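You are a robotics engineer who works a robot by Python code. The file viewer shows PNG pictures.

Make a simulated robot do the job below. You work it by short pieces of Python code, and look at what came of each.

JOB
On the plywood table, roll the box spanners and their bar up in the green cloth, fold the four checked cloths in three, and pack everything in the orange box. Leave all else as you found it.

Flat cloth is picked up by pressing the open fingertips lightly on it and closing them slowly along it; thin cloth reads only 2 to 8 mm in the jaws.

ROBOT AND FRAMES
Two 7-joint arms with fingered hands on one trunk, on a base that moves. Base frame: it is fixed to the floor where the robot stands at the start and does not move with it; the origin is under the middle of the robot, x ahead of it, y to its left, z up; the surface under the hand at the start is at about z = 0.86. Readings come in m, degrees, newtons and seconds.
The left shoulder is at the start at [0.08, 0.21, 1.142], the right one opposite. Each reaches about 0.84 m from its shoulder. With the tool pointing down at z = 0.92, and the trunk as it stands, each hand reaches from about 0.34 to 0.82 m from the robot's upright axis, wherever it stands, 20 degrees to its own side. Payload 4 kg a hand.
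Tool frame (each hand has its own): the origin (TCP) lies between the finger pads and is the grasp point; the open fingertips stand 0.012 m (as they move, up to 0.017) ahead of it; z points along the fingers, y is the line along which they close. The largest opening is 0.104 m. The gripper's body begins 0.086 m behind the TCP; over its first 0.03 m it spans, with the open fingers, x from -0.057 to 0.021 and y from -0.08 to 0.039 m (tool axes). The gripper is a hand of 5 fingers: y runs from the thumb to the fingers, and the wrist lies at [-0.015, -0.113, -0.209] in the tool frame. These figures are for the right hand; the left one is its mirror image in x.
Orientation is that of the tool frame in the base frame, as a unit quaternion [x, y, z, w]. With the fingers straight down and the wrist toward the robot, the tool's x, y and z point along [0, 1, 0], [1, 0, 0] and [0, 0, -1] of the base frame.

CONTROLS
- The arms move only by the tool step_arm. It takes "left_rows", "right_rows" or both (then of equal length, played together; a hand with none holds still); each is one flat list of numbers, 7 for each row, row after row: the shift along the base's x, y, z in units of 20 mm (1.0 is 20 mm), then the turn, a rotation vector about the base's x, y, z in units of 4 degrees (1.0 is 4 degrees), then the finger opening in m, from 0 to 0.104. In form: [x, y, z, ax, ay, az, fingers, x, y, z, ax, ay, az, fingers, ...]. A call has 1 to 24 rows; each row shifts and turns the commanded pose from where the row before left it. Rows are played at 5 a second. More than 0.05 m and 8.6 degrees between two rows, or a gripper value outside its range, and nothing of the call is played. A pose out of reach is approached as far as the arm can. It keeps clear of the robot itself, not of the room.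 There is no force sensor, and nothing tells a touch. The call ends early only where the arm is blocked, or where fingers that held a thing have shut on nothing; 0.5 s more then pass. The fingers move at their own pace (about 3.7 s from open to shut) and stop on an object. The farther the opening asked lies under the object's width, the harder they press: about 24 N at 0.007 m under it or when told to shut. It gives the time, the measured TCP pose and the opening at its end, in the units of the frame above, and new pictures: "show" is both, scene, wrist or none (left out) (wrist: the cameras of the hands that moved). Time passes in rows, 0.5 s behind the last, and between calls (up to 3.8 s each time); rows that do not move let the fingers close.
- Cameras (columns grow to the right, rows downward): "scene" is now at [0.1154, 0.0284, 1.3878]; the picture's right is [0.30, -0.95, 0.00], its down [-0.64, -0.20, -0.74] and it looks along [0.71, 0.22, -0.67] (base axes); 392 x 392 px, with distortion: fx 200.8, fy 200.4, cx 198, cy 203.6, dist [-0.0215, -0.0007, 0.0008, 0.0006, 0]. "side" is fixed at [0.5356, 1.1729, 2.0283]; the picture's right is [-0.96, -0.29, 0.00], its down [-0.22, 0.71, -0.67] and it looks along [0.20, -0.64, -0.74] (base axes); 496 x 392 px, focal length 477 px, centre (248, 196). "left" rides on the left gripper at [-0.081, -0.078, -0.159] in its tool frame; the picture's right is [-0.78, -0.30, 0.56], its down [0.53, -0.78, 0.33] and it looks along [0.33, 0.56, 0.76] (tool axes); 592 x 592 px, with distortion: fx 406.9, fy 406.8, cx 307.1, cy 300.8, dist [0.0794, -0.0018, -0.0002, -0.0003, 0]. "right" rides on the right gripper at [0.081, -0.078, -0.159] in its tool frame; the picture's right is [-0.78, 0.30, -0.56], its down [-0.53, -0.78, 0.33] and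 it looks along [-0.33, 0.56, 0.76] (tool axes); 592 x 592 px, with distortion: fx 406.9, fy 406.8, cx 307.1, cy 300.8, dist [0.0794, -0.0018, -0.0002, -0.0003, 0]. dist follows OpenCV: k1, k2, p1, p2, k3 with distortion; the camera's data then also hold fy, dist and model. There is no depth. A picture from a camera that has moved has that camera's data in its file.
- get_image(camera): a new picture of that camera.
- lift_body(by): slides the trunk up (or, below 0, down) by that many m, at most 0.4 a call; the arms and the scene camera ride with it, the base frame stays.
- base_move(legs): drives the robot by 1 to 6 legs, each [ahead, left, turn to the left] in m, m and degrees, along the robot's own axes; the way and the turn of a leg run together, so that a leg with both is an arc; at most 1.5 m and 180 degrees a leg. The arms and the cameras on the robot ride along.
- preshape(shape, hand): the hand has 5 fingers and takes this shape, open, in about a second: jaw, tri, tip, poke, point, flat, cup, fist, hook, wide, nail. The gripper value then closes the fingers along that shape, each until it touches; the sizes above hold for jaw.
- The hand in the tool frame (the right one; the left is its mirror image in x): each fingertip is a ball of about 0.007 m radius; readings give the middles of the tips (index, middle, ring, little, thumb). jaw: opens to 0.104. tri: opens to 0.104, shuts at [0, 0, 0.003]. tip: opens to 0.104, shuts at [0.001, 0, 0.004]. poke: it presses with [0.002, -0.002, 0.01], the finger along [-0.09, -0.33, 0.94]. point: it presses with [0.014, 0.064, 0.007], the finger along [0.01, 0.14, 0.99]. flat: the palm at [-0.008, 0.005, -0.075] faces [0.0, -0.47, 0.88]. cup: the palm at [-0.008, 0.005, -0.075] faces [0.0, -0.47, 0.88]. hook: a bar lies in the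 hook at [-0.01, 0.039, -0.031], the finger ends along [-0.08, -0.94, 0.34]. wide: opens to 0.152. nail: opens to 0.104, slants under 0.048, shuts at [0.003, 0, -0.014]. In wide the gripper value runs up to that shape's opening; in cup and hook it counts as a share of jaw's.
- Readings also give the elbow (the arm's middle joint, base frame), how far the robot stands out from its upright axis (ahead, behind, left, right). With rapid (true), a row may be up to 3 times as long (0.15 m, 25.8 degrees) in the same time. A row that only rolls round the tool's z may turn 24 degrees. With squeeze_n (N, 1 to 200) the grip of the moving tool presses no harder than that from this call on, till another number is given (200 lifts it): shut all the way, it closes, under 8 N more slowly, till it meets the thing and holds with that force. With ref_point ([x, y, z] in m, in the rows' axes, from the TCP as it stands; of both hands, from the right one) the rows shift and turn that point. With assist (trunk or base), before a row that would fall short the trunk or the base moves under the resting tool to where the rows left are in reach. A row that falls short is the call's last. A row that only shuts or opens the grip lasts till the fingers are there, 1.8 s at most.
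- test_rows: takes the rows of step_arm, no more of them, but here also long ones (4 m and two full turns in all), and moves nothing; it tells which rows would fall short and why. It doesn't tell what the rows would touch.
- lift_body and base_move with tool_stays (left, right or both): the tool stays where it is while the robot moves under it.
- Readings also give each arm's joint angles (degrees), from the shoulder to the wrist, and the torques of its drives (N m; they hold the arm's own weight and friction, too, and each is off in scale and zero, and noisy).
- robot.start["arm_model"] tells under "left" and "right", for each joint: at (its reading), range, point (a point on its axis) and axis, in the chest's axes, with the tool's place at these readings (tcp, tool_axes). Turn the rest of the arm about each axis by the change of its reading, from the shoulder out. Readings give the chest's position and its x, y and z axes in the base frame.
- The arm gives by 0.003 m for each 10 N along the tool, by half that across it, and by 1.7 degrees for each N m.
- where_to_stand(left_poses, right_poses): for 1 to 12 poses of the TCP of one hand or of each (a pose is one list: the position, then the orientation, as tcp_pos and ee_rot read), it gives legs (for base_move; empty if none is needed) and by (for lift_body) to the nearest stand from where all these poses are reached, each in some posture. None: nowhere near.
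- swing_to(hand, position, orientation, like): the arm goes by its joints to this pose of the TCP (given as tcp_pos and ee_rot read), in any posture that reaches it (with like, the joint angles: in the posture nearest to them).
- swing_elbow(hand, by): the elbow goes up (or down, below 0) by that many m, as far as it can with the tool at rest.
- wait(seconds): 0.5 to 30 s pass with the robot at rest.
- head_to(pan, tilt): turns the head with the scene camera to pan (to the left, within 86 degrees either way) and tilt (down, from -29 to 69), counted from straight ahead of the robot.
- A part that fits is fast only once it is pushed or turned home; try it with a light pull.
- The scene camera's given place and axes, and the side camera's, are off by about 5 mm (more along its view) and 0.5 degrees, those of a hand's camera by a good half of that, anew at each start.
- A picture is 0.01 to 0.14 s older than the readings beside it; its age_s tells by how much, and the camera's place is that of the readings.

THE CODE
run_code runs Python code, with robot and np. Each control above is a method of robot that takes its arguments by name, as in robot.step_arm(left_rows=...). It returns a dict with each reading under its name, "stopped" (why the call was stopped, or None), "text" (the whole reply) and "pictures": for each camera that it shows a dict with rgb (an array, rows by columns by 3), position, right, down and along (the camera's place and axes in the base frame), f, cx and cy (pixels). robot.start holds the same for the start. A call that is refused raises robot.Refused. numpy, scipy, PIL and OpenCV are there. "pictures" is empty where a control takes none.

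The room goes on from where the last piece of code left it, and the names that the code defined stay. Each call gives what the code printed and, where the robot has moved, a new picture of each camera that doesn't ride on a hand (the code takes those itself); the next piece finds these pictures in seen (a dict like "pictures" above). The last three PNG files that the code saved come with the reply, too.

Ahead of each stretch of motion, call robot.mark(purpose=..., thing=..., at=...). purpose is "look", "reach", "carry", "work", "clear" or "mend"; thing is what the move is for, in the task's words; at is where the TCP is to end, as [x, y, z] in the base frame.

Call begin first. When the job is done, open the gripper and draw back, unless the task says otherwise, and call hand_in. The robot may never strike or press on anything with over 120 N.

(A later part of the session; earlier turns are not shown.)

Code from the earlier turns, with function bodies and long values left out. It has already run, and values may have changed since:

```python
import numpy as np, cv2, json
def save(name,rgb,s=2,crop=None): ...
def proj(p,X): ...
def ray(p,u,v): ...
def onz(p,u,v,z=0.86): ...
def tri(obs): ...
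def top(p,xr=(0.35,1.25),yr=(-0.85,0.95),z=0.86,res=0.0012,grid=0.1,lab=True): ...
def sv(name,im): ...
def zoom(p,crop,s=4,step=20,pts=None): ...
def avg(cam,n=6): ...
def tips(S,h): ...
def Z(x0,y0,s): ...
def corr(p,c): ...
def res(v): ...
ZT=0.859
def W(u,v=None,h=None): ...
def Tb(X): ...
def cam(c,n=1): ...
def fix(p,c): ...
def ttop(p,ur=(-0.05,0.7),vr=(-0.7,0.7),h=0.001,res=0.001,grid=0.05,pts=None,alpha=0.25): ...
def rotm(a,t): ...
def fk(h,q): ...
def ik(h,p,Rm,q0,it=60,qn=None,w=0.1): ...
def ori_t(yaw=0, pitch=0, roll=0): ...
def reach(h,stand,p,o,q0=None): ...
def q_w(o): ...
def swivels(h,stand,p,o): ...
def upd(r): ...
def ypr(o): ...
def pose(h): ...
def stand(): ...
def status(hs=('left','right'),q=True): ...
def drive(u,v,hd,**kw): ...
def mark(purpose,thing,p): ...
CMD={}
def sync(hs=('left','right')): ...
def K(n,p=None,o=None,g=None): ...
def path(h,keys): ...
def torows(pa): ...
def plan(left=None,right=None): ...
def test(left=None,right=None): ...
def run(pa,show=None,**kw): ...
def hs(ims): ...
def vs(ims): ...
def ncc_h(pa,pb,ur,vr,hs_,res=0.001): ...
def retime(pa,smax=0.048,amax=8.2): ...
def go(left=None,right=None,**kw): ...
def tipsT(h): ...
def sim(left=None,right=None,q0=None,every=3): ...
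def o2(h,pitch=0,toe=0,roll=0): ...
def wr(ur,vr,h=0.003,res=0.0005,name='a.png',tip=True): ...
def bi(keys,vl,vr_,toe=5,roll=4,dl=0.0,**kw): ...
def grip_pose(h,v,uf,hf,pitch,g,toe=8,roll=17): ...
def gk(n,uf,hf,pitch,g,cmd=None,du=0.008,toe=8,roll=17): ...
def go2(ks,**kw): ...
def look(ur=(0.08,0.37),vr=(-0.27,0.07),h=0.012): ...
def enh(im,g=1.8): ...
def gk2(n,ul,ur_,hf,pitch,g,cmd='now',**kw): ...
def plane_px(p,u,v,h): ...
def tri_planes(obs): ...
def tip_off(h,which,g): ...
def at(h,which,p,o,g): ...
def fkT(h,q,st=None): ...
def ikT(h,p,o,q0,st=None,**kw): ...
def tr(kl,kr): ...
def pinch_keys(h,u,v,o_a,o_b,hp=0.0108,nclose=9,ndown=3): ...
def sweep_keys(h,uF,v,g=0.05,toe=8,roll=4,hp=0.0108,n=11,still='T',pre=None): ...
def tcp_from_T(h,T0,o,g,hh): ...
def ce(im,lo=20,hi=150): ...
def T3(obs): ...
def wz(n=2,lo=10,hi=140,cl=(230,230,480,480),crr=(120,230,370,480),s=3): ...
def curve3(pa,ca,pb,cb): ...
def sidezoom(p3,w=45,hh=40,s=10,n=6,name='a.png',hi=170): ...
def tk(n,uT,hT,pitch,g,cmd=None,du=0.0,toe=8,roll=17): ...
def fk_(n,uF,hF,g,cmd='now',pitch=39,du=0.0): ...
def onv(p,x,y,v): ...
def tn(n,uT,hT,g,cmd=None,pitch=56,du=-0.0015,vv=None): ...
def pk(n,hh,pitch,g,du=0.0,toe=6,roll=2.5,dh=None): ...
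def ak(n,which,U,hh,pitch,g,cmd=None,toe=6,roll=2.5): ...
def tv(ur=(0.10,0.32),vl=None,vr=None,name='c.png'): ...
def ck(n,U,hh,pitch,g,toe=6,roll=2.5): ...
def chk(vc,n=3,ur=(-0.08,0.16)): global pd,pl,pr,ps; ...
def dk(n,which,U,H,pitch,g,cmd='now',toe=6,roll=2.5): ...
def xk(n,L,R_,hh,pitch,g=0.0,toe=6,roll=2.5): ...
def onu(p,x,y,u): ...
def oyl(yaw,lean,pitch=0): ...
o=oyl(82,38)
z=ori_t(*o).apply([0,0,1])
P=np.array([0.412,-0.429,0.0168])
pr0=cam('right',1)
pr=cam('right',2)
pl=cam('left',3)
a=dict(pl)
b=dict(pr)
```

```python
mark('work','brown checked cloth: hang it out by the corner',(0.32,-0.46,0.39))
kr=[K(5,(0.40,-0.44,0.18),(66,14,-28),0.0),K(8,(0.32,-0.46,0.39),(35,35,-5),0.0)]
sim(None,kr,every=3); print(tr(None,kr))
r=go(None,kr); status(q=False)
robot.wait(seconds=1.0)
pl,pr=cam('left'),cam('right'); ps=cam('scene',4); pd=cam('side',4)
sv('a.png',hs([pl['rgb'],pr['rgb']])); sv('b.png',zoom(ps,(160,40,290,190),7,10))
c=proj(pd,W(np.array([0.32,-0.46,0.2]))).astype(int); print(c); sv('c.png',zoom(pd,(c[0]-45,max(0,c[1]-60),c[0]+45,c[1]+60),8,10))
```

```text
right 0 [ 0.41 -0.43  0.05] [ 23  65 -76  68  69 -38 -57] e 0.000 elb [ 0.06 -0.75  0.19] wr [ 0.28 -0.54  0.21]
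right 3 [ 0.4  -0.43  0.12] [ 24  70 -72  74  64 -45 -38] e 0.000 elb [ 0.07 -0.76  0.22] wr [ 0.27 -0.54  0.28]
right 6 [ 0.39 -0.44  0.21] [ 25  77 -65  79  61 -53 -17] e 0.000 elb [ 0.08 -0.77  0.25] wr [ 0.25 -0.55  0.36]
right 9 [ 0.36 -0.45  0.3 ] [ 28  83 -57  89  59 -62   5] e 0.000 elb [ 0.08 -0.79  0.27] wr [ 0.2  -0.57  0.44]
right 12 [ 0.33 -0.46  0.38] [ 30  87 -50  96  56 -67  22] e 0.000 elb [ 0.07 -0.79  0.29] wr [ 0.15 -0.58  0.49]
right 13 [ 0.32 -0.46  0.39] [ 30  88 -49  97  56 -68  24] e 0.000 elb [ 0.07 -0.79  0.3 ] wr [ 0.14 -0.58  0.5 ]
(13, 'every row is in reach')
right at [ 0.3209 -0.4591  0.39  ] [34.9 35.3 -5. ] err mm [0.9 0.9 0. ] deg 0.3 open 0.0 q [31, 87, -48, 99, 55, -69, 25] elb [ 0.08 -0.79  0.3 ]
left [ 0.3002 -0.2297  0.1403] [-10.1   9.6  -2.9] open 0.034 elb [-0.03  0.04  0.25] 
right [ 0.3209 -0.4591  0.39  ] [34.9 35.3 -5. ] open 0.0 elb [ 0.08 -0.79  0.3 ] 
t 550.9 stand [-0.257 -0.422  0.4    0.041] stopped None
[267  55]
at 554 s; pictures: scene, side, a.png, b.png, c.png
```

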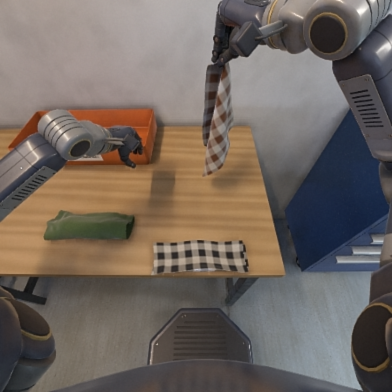

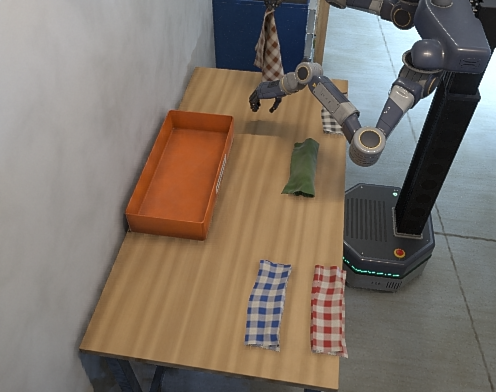

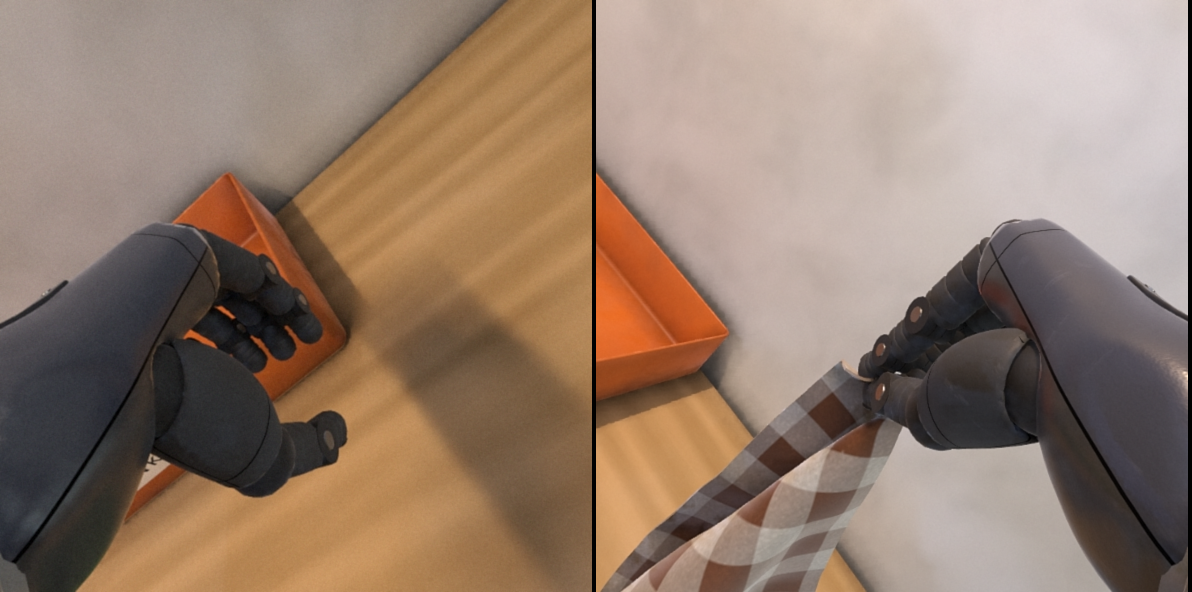

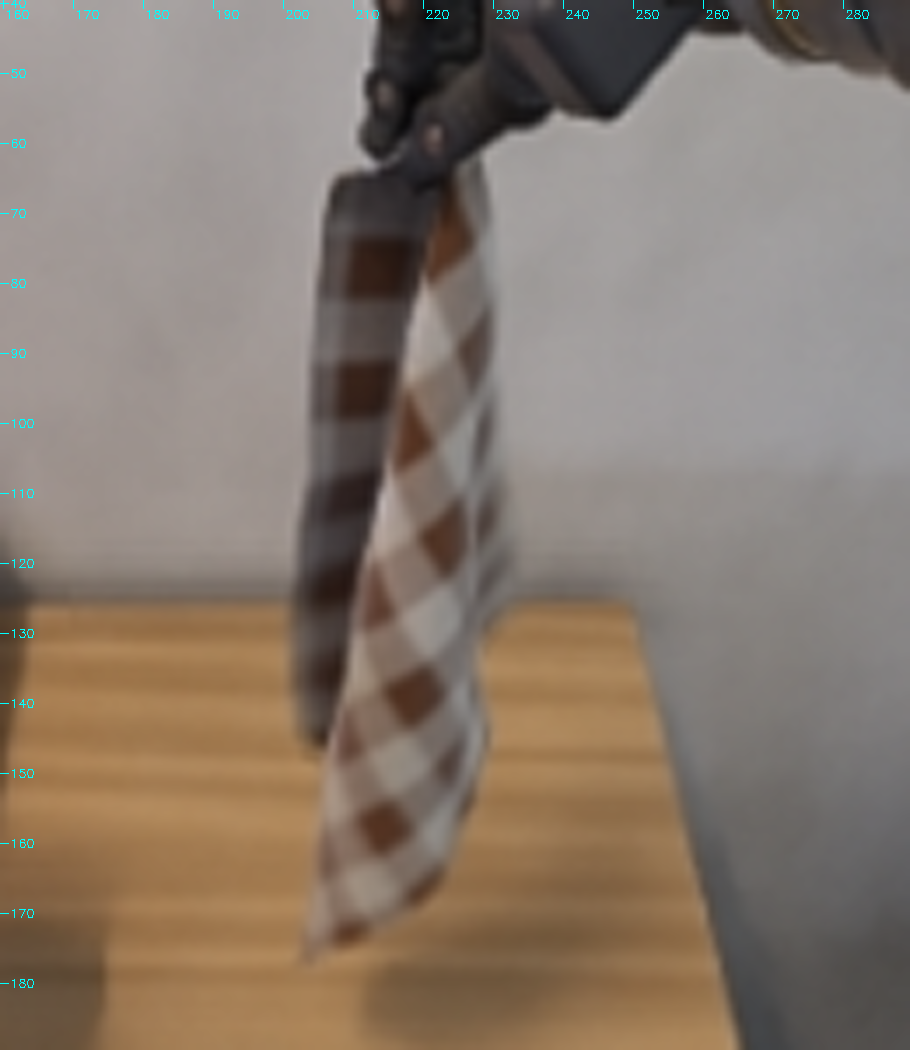

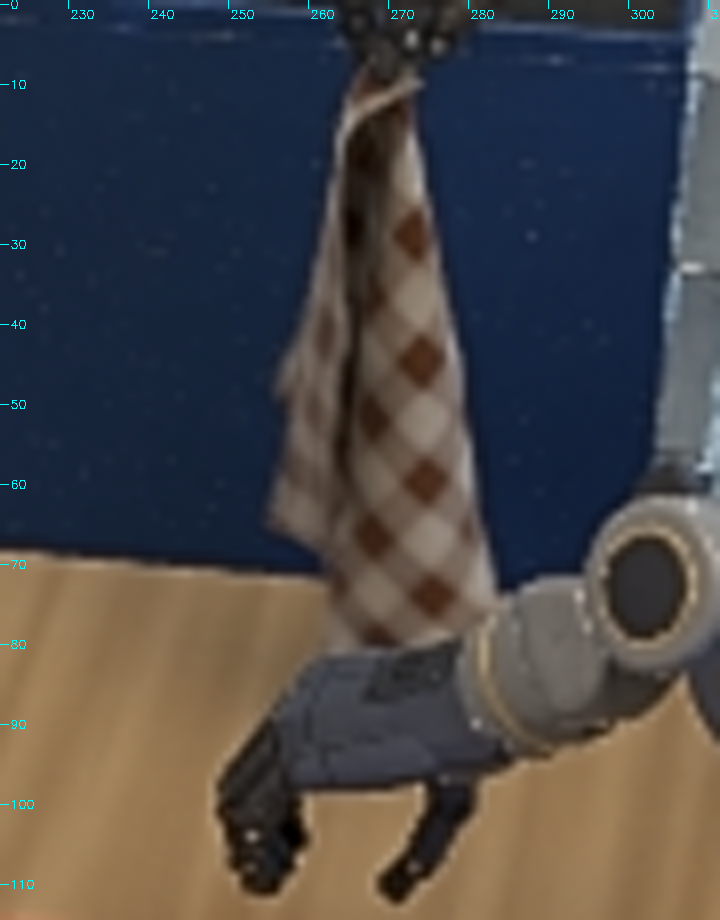

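```python
import inspect
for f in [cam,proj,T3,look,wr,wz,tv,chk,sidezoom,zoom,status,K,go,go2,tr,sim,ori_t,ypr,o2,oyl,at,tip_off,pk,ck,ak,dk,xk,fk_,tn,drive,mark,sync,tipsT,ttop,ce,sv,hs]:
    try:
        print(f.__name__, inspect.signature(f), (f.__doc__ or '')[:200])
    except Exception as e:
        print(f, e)
status()
```

```text
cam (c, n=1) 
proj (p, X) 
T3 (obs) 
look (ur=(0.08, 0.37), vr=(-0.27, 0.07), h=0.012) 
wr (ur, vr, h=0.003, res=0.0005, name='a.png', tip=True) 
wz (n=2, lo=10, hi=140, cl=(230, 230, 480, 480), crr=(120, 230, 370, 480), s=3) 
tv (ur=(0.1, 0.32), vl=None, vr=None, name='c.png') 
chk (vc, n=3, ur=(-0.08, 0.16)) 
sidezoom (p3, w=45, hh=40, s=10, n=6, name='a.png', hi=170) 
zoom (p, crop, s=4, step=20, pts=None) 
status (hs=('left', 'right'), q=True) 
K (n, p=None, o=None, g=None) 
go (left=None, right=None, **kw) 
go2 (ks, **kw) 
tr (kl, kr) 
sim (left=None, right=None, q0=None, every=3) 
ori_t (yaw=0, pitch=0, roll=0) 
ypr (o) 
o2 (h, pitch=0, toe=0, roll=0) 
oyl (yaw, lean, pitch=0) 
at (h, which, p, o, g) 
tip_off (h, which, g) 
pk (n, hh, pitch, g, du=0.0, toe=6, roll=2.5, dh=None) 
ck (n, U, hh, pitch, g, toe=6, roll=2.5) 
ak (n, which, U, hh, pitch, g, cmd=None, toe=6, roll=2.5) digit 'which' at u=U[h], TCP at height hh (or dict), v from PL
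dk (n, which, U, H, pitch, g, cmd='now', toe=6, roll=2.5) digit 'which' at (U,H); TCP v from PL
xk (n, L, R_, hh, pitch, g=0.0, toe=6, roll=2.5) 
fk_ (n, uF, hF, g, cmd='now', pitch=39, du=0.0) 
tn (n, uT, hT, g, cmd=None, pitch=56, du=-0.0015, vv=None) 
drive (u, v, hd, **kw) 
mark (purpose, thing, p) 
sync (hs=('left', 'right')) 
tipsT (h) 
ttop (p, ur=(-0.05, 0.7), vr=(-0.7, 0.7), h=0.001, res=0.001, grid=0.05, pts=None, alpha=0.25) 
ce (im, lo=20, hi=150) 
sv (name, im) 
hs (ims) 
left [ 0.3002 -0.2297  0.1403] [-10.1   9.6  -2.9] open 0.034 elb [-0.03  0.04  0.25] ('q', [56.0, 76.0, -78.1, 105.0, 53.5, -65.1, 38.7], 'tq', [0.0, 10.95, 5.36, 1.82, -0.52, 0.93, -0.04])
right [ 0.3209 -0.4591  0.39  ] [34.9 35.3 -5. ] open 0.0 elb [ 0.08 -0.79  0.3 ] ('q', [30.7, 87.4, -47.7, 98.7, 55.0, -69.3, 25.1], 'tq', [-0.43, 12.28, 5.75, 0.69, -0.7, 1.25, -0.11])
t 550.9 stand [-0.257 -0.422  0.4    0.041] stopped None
at 554 s; pictures: none, as the robot has not moved
```

```python
ps=cam('scene',3); pd=cam('side',3); pl=cam('left',2); pr=cam('right',2)
import cv2
sv('a.png',hs([cv2.resize(ps['rgb'],None,fx=2.2,fy=2.2,interpolation=cv2.INTER_CUBIC)]))
sv('b.png',cv2.resize(pd['rgb'],None,fx=2,fy=2,interpolation=cv2.INTER_CUBIC))
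sv('c.png',hs([pl['rgb'],pr['rgb']]))
```

```text
at 556 s; pictures: a.png, b.png, c.png
```

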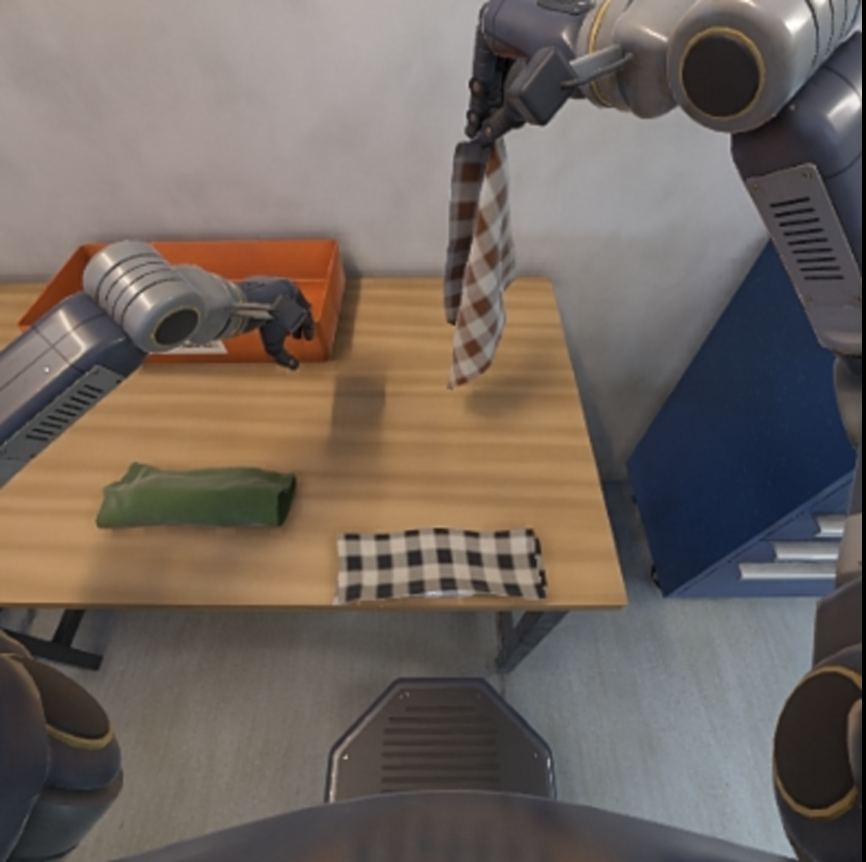

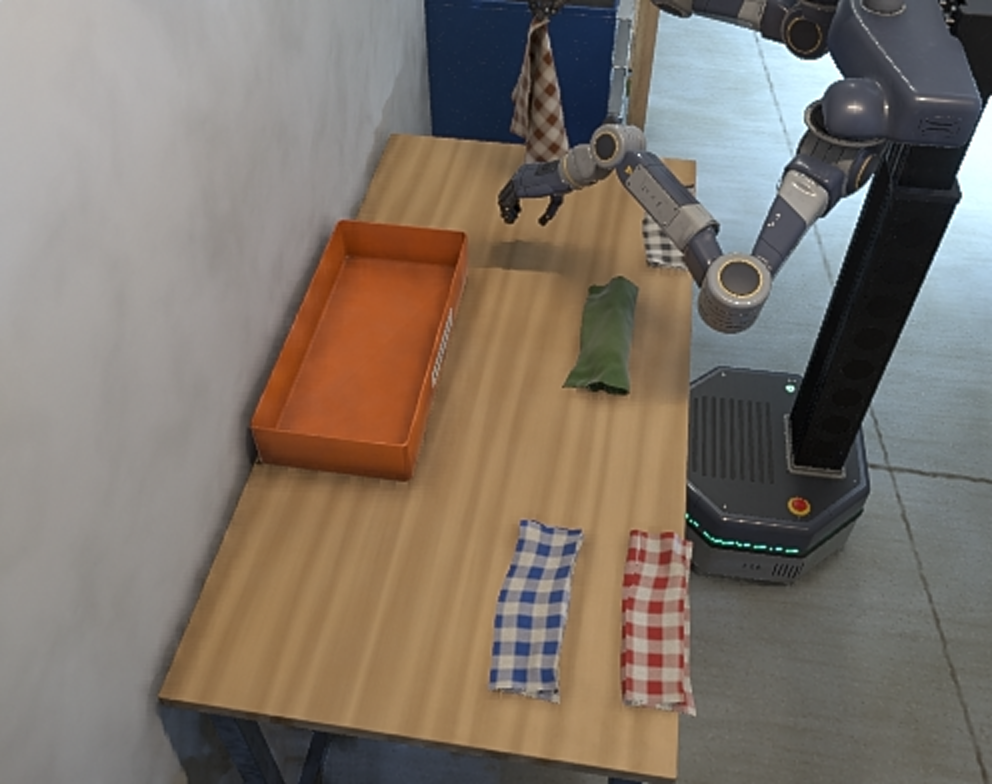

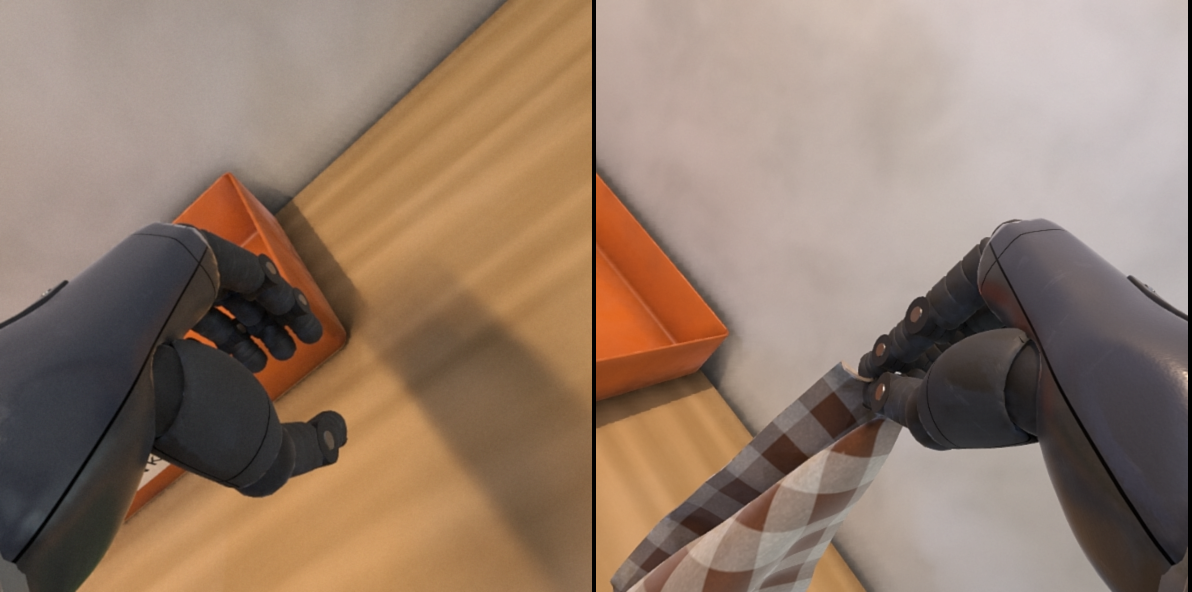

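```python
ps=cam('scene',8); pd=cam('side',8); pr=cam('right',3)
a=dict(ps); a['rgb']=ce(ps['rgb'],10,200)
b=dict(pd); b['rgb']=ce(pd['rgb'],0,170)
sv('a.png',hs([zoom(a,(185,50,250,190),7,10),zoom(b,(240,0,305,100),9,10)]))
c=dict(pr); c['rgb']=ce(pr['rgb'],10,200)
sv('b.png',zoom(c,(0,330,340,592),3,20))
```

```text
at 556 s; pictures: a.png, b.png
```

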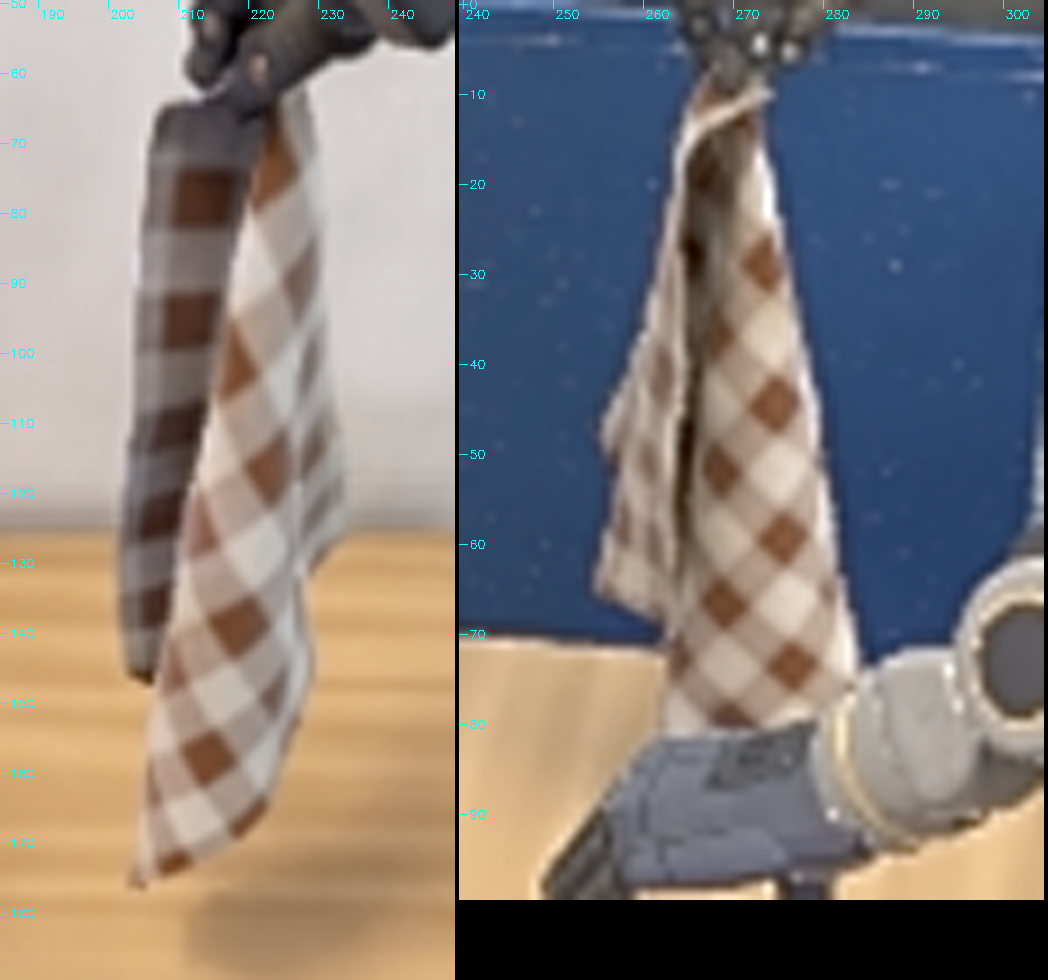

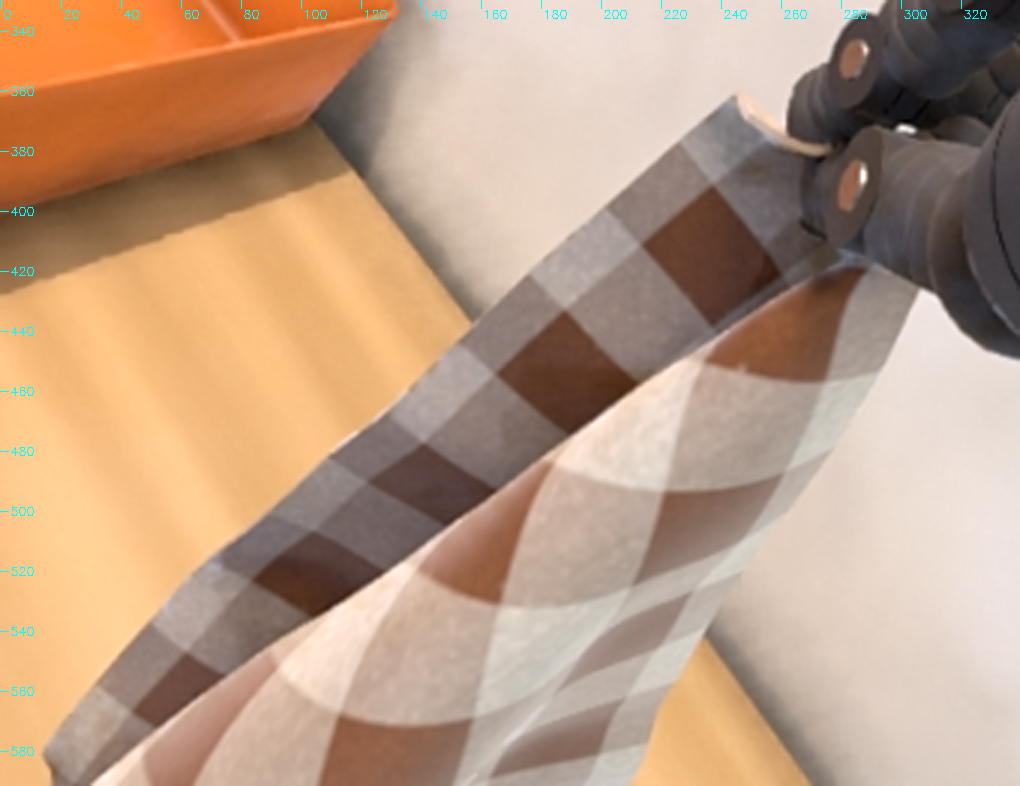

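```python
print('corner',T3([(ps,202.8,146),(pd,254.5,65),(pr,15,581)]))
print('corner s-r',T3([(ps,202.8,146),(pr,15,581)]), 'd-r',T3([(pd,254.5,65),(pr,15,581)]),'s-d',T3([(ps,202.8,146),(pd,254.5,65)]))
print('top tip',T3([(ps,207,65),(pr,245,361)]),T3([(ps,207,65),(pd,264.5,14),(pr,245,361)]))
# brown squares centres
print('sq1',T3([(ps,213,77.5),(pr,237,416)]))
print('sq2',T3([(ps,211.5,95),(pr,189,453)]))
print('bottom',onz(ps,203.5,176,0.04) if False else '')
print('right corner',T3([(ps,233.5,122),(pd,255.5,48)]),T3([(ps,229,130),(pd,255.5,48)]))
print(tipsT('right').round(3)); print(Tb(ps['position']),Tb(pr['position']))
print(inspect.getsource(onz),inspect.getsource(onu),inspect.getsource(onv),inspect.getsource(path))
```

```text
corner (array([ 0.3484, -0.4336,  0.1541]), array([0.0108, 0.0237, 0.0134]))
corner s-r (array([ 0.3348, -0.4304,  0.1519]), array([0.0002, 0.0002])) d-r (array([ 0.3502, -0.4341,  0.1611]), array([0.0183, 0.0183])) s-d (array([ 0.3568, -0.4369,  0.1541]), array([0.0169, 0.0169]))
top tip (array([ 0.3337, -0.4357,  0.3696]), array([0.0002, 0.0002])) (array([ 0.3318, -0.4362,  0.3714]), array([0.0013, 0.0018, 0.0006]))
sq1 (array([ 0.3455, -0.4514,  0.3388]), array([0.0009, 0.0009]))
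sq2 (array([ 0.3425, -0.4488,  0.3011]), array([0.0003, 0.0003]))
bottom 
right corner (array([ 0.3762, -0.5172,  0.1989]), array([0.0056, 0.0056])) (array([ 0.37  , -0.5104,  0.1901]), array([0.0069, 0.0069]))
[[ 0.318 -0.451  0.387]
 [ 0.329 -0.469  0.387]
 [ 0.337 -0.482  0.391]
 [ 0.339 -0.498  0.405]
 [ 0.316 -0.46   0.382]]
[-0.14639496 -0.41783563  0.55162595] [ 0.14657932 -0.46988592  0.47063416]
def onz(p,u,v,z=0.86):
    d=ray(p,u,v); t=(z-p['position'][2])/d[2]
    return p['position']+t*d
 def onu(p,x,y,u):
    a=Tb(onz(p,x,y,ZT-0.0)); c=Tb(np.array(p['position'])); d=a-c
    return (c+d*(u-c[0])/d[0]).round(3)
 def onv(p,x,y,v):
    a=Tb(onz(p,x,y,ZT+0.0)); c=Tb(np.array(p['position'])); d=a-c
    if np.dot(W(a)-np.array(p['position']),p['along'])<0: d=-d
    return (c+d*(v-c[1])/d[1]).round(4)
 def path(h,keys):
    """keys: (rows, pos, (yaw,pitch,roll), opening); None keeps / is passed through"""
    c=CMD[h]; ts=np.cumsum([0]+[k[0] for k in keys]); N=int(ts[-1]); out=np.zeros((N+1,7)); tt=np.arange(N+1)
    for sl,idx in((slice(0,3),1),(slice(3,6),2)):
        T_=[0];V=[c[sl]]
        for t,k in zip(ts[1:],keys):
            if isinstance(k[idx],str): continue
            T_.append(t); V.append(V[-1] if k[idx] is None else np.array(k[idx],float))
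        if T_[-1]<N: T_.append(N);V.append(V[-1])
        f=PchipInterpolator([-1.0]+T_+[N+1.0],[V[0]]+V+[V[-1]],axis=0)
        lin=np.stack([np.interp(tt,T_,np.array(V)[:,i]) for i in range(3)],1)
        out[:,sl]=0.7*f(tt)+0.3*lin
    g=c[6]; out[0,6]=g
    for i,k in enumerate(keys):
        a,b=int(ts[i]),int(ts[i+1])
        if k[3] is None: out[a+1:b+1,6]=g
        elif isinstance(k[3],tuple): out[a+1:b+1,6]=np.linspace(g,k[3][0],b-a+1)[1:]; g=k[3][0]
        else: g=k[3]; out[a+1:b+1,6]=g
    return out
at 556 s; pictures: none, as the robot has not moved
```

```python
print(onu(ps,203.5,176,0.28),onu(ps,203.5,176,0.30))
print(proj(pd,W(np.array([0.3348,-0.4304,0.1519]))), proj(pd,W(tipsT('right'))).round(1))
oG=(28,0,-62); z=ori_t(*oG).apply([0,0,1]); print(z, ori_t(*oG).apply([0,1,0]))
G=np.array([0.344,-0.447,0.172]); pre=G-0.075*z; print(pre)
print(CMD)
kl=[K(9,pre,oG,0.034)]
sim(kl+[K(4,G,oG,0.034)],None,every=3)
print(tr(kl,None))
print([ (j['range']) for j in robot.start['arm_model']['left']['joints']] if 'joints' in robot.start['arm_model']['left'] else robot.start['arm_model']['left'].keys())
```

```text
[ 0.28  -0.433  0.079] [ 0.3   -0.433  0.057]
[262.42846044  70.95380607] [[269.4   8.3]
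 [266.8   5.6]
 [265.2   2.5]
 [265.3  -3.5]
 [270.2   8.5]]
[ 0.41451879 -0.77959645 -0.46947156] [0.88294759 0.46947156 0.        ]
[ 0.31291109 -0.38853027  0.20721037]
{'left': array([  0.3  ,  -0.23 ,   0.14 , -10.   ,  10.   ,  -3.   ,   0.034]), 'right': array([ 0.32, -0.46,  0.39, 35.  , 35.  , -5.  ,  0.  ])}
left 0 [ 0.3  -0.23  0.14] [ 56  76 -78 103  54 -64  38] e 0.000 elb [-0.03  0.04  0.25] wr [ 0.16 -0.18  0.33]
left 3 [ 0.3  -0.27  0.16] [ 52  73 -73 102  57 -66  51] e 0.000 elb [-0.02  0.02  0.23] wr [ 0.16 -0.18  0.34]
left 6 [ 0.31 -0.32  0.18] [ 49  65 -69 105  50 -63  73] e 0.000 elb [-0.02  0.    0.19] wr [ 0.15 -0.2   0.33]
left 9 [ 0.31 -0.37  0.2 ] [ 41  53 -67 110  27 -61  99] e 0.000 elb [-0.02 -0.04  0.14] wr [ 0.13 -0.25  0.3 ]
left 12 [ 0.33 -0.42  0.19] [ 30  51 -67 104  15 -59 108] e 0.000 elb [ 0.01 -0.08  0.13] wr [ 0.14 -0.31  0.27]
left 14 [ 0.34 -0.45  0.17] [ 25  50 -67  99  11 -56 111] e 0.000 elb [ 0.01 -0.1   0.13] wr [ 0.15 -0.33  0.26]
(10, 'every row is in reach')
dict_keys(['at', 'range', 'point', 'axis', 'slides', 'tcp', 'tool_axes'])
at 556 s; pictures: scene, side
```

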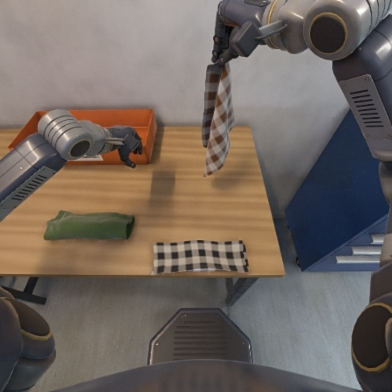

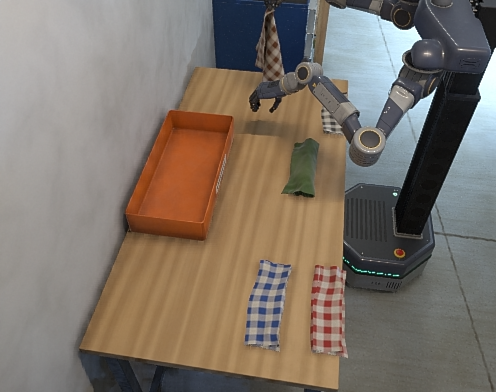

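```python
P0=robot.start['pictures']; print(P0.keys())
p=P0['side']; sv('a.png',cv2.resize(p['rgb'],None,fx=2.2,fy=2.2,interpolation=cv2.INTER_CUBIC))
sv('b.png',np.vstack([ttop(P0['side'],(-0.05,0.7),(-0.7,0.7),0.003,0.0012,0.1),ttop(P0['scene'],(-0.05,0.7),(-0.7,0.7),0.003,0.0012,0.1)]))
print(robot.start['arm_model']['left']['range'],robot.start['arm_model']['right']['range'])
```

```text
dict_keys(['scene', 'right', 'left', 'side'])
[[-107.0, 107.0], [-66.0, 124.0], [-147.0, 147.0], [2.0, 147.0], [-164.0, 164.0], [-115.0, 115.0], [-172.0, 172.0]] [[-107.0, 107.0], [-66.0, 124.0], [-147.0, 147.0], [2.0, 147.0], [-164.0, 164.0], [-115.0, 115.0], [-172.0, 172.0]]
at 556 s; pictures: a.png, b.png
```

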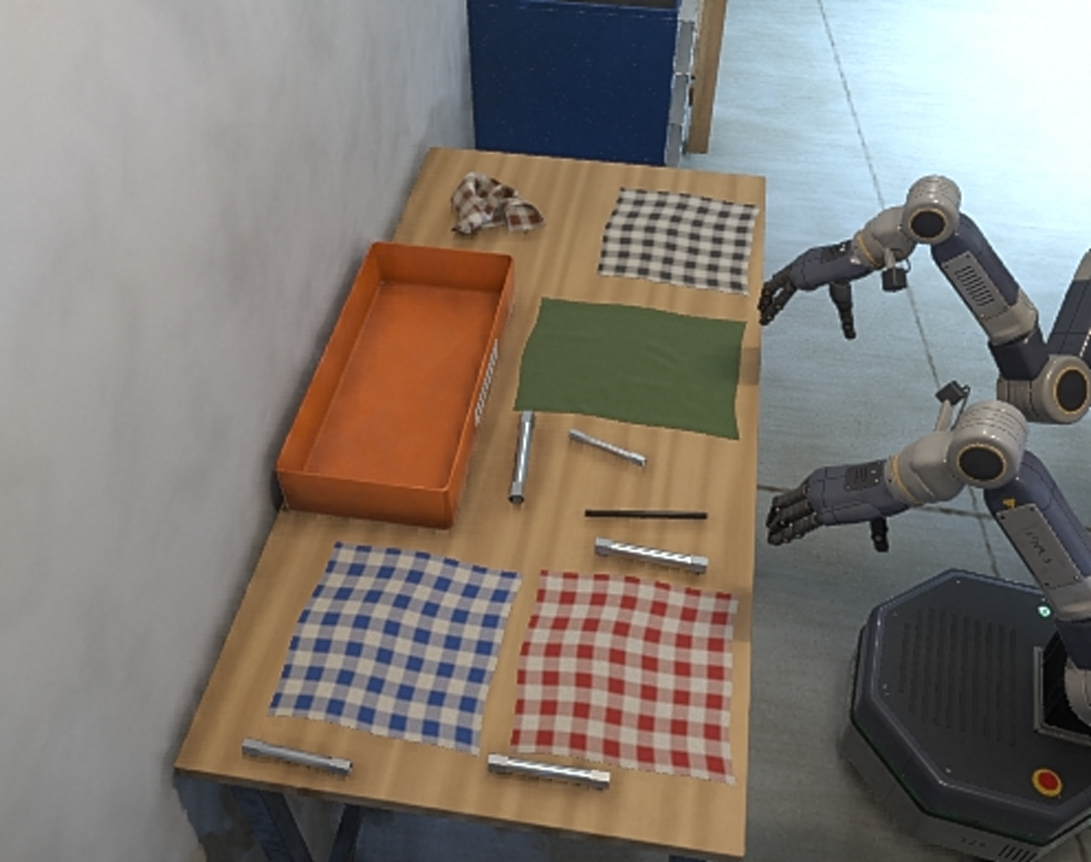

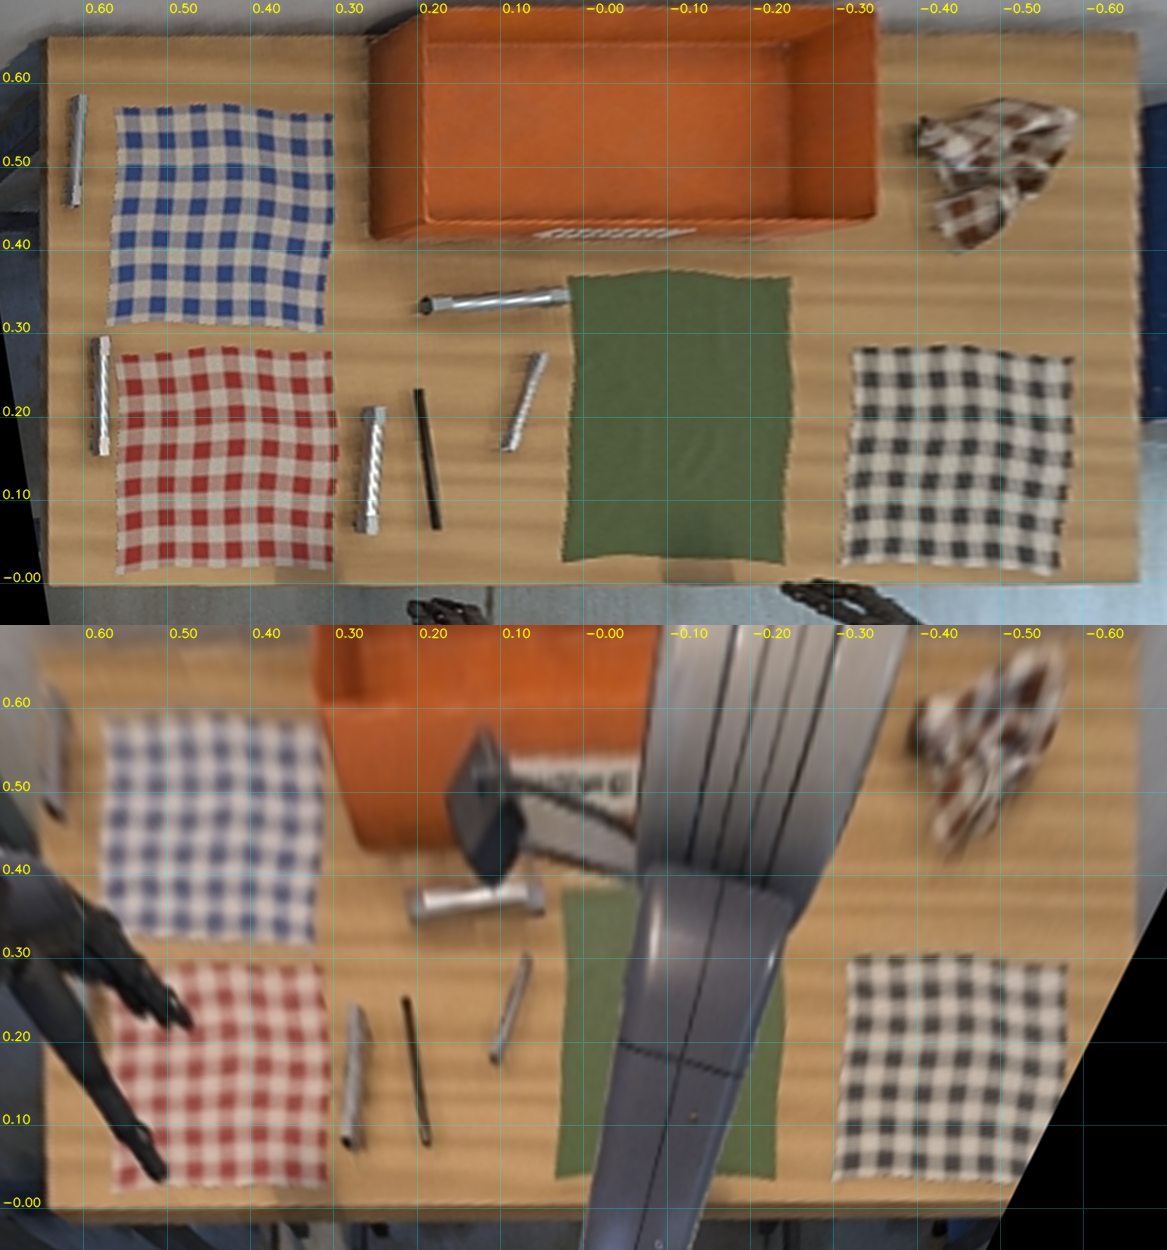

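```python
oG=(22,0,-60); z=ori_t(*oG).apply([0,0,1]); pre=np.array([0.342,-0.445,0.168])-0.095*z; print(pre)
mark('reach','brown checked cloth',pre)
go([K(9,pre,oG,0.034)],None)
pl=cam('left',3); pr=cam('right',2); ps=cam('scene',4); pd=cam('side',8)
a=dict(pl); a['rgb']=ce(pl['rgb'],10,220)
sv('a.png',zoom(a,(0,0,592,592),1.8,50))
a=dict(ps); a['rgb']=ce(ps['rgb'],10,200)
b=dict(pd); b['rgb']=ce(pd['rgb'],0,170)
sv('b.png',hs([zoom(a,(165,50,250,190),7,10),zoom(b,(240,0,305,110),9,10)]))
```

```text
[ 0.31118021 -0.36871835  0.2155    ]
left at [ 0.3107 -0.3682  0.2161] [ 22.1  -0.2 -60. ] err mm [-0.5  0.5  0.6] deg 0.2 open 0.034 q [44, 55, -65, 111, 35, -59, 94] elb [-0.01 -0.03  0.14]
at 558 s; pictures: scene, side, a.png, b.png
```

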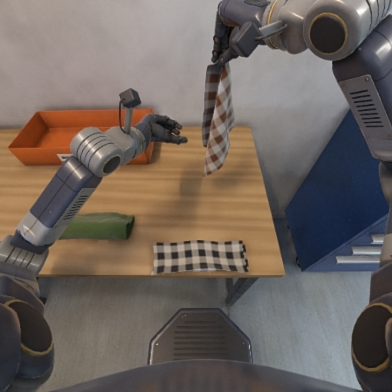

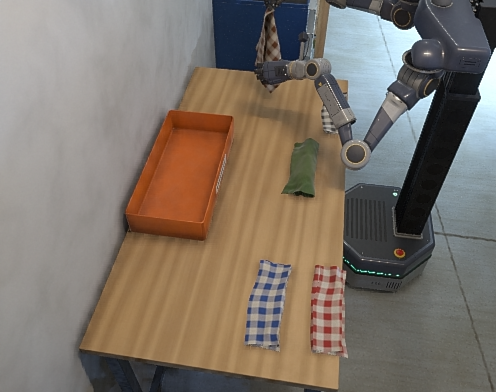

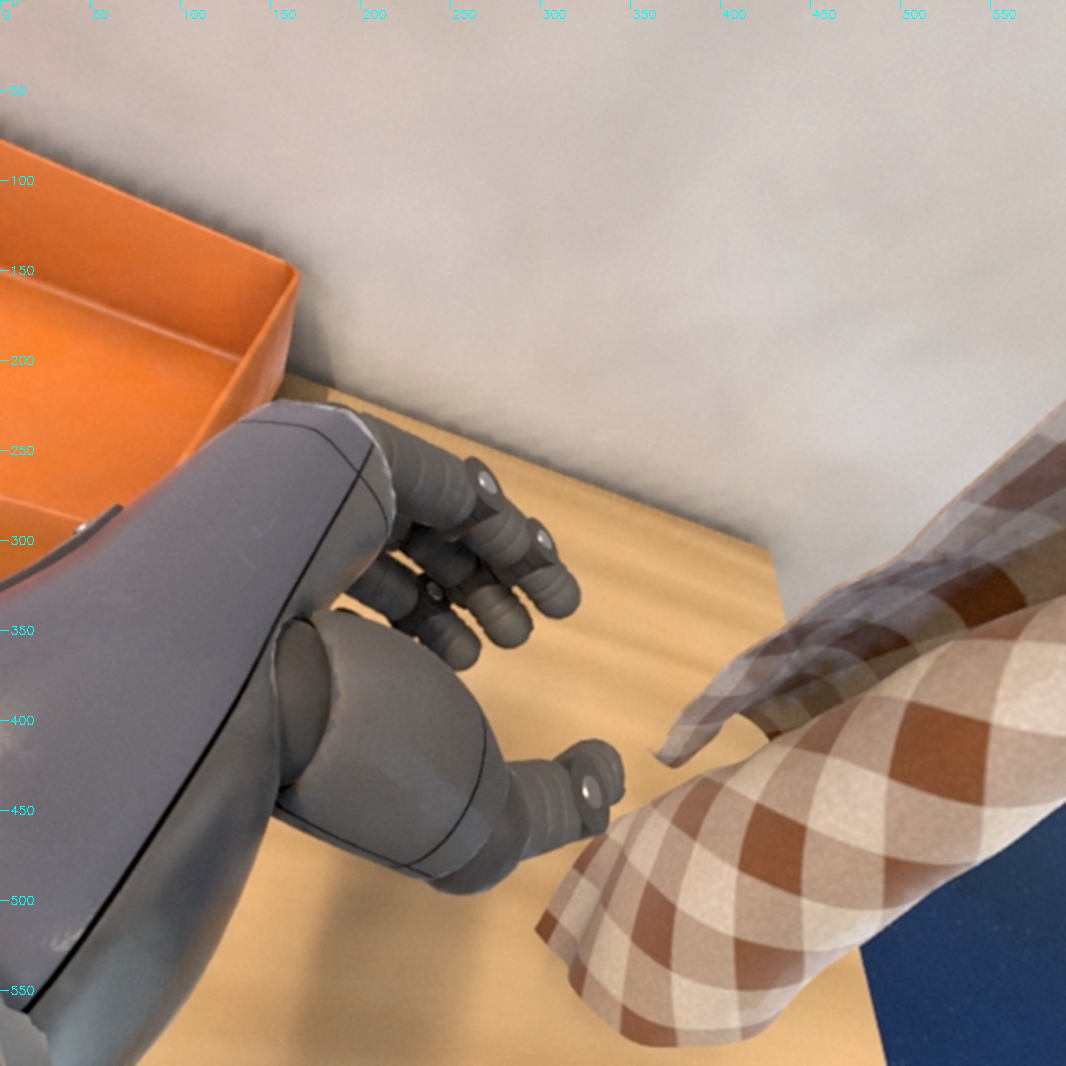

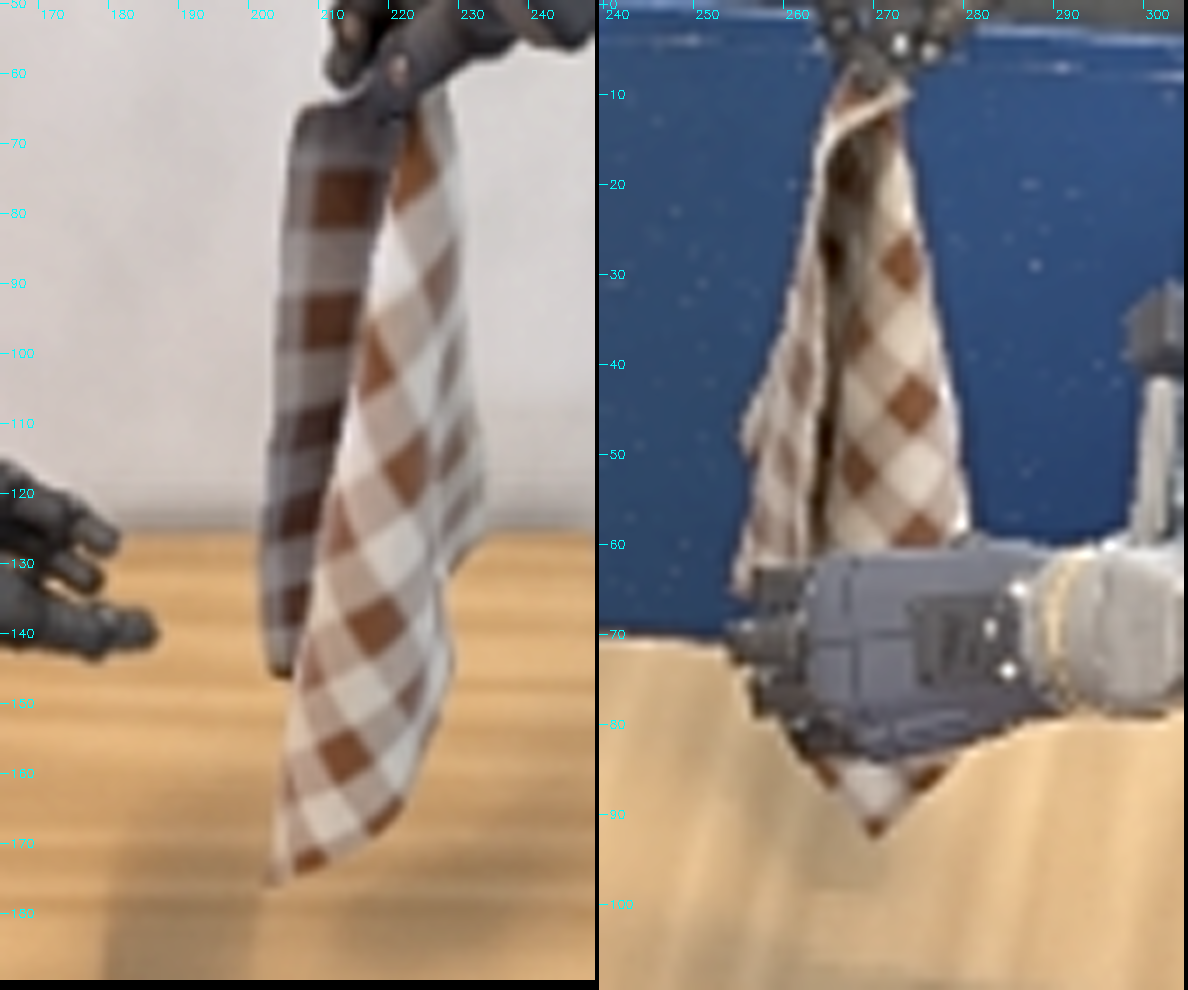

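```python
a=dict(pl); a['rgb']=ce(pl['rgb'],10,200)
sv('a.png',zoom(a,(330,280,560,470),4.5,20))
print('corner',T3([(pl,361,415.5),(pr,15,581)]),T3([(pl,361,415.5),(ps,202.8,146)]),T3([(pl,361,415.5),(pd,262.4,71)]))
print('deep',T3([(pl,408,396),(pd,254.5,65)]))
print('bottom',T3([(pl,297,517),(pd,270.2,92.5),(ps,202.5,176.5)]))
E=np.array([[0.3348,-0.4304,h] for h in np.arange(0.152,0.37,0.02)])
print(proj(pl,W(E)).round(0).tolist())
print(Tb(pl['position']))
```

```text
corner (array([ 0.3367, -0.4308,  0.1519]), array([0.0017, 0.0017])) (array([ 0.3387, -0.4311,  0.1502]), array([0.0011, 0.0011])) (array([ 0.3356, -0.4289,  0.1541]), array([0.0015, 0.0015]))
deep (array([ 0.3713, -0.4772,  0.1438]), array([0.0006, 0.0006]))
bottom (array([ 0.3019, -0.43  ,  0.0558]), array([0.002 , 0.0022, 0.0022]))
[[360.0, 421.0], [376.0, 407.0], [394.0, 391.0], [413.0, 374.0], [436.0, 354.0], [461.0, 332.0], [491.0, 306.0], [526.0, 276.0], [569.0, 240.0], [621.0, 196.0], [688.0, 141.0]]
[ 0.20436369 -0.30862272  0.36476595]
at 558 s; pictures: a.png
```

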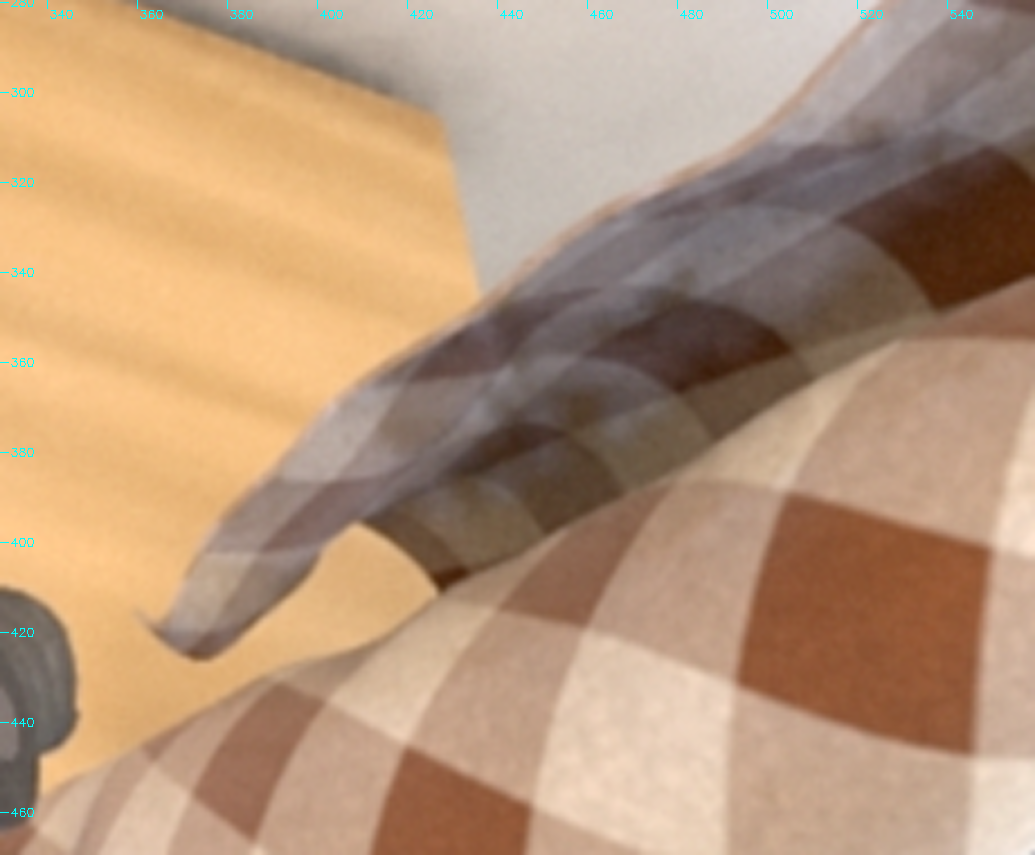

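```python
sil=[(340,456),(362,445),(387,431),(415,420),(427,410),(478,386),(529,355),(591,332)]
for h in (0.16,0.175,0.19):
    print(h,[Tb(onz(pl,x,y,ZT+h))[:2].round(3).tolist() for x,y in sil])
sc=[(205.5,160),(206.5,150),(208,140),(209.5,130),(211.5,120),(214,108)]
for h in (0.16,0.175,0.19):
    print('sc',h,[Tb(onz(ps,x,y,ZT+h))[:2].round(3).tolist() for x,y in sc])
ed=[(367,414),(378,395),(403,369),(436,347),(464,325),(497,309)]
for h in (0.16,0.175,0.19):
    print('edge',h,[Tb(onz(pl,x,y,ZT+h))[:2].round(3).tolist() for x,y in ed])
```

```text
0.16 [[0.305, -0.412], [0.314, -0.426], [0.328, -0.445], [0.341, -0.467], [0.352, -0.478], [0.387, -0.531], [0.442, -0.602], [0.511, -0.712]]
0.175 [[0.297, -0.404], [0.306, -0.418], [0.319, -0.435], [0.331, -0.456], [0.341, -0.466], [0.374, -0.515], [0.425, -0.581], [0.489, -0.682]]
0.19 [[0.29, -0.397], [0.298, -0.409], [0.31, -0.425], [0.321, -0.444], [0.33, -0.454], [0.36, -0.498], [0.407, -0.559], [0.466, -0.653]]
sc 0.16 [[0.267, -0.437], [0.308, -0.441], [0.353, -0.446], [0.402, -0.452], [0.456, -0.461], [0.528, -0.472]]
sc 0.175 [[0.251, -0.436], [0.29, -0.44], [0.334, -0.445], [0.381, -0.451], [0.433, -0.459], [0.502, -0.47]]
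sc 0.19 [[0.235, -0.435], [0.273, -0.439], [0.314, -0.444], [0.36, -0.45], [0.41, -0.457], [0.476, -0.468]]
edge 0.16 [[0.336, -0.431], [0.352, -0.44], [0.38, -0.463], [0.413, -0.498], [0.451, -0.535], [0.491, -0.584]]
edge 0.175 [[0.326, -0.422], [0.341, -0.431], [0.368, -0.452], [0.398, -0.484], [0.433, -0.518], [0.47, -0.564]]
edge 0.19 [[0.316, -0.413], [0.33, -0.421], [0.355, -0.441], [0.383, -0.47], [0.415, -0.502], [0.449, -0.544]]
at 558 s; pictures: none, as the robot has not moved
```

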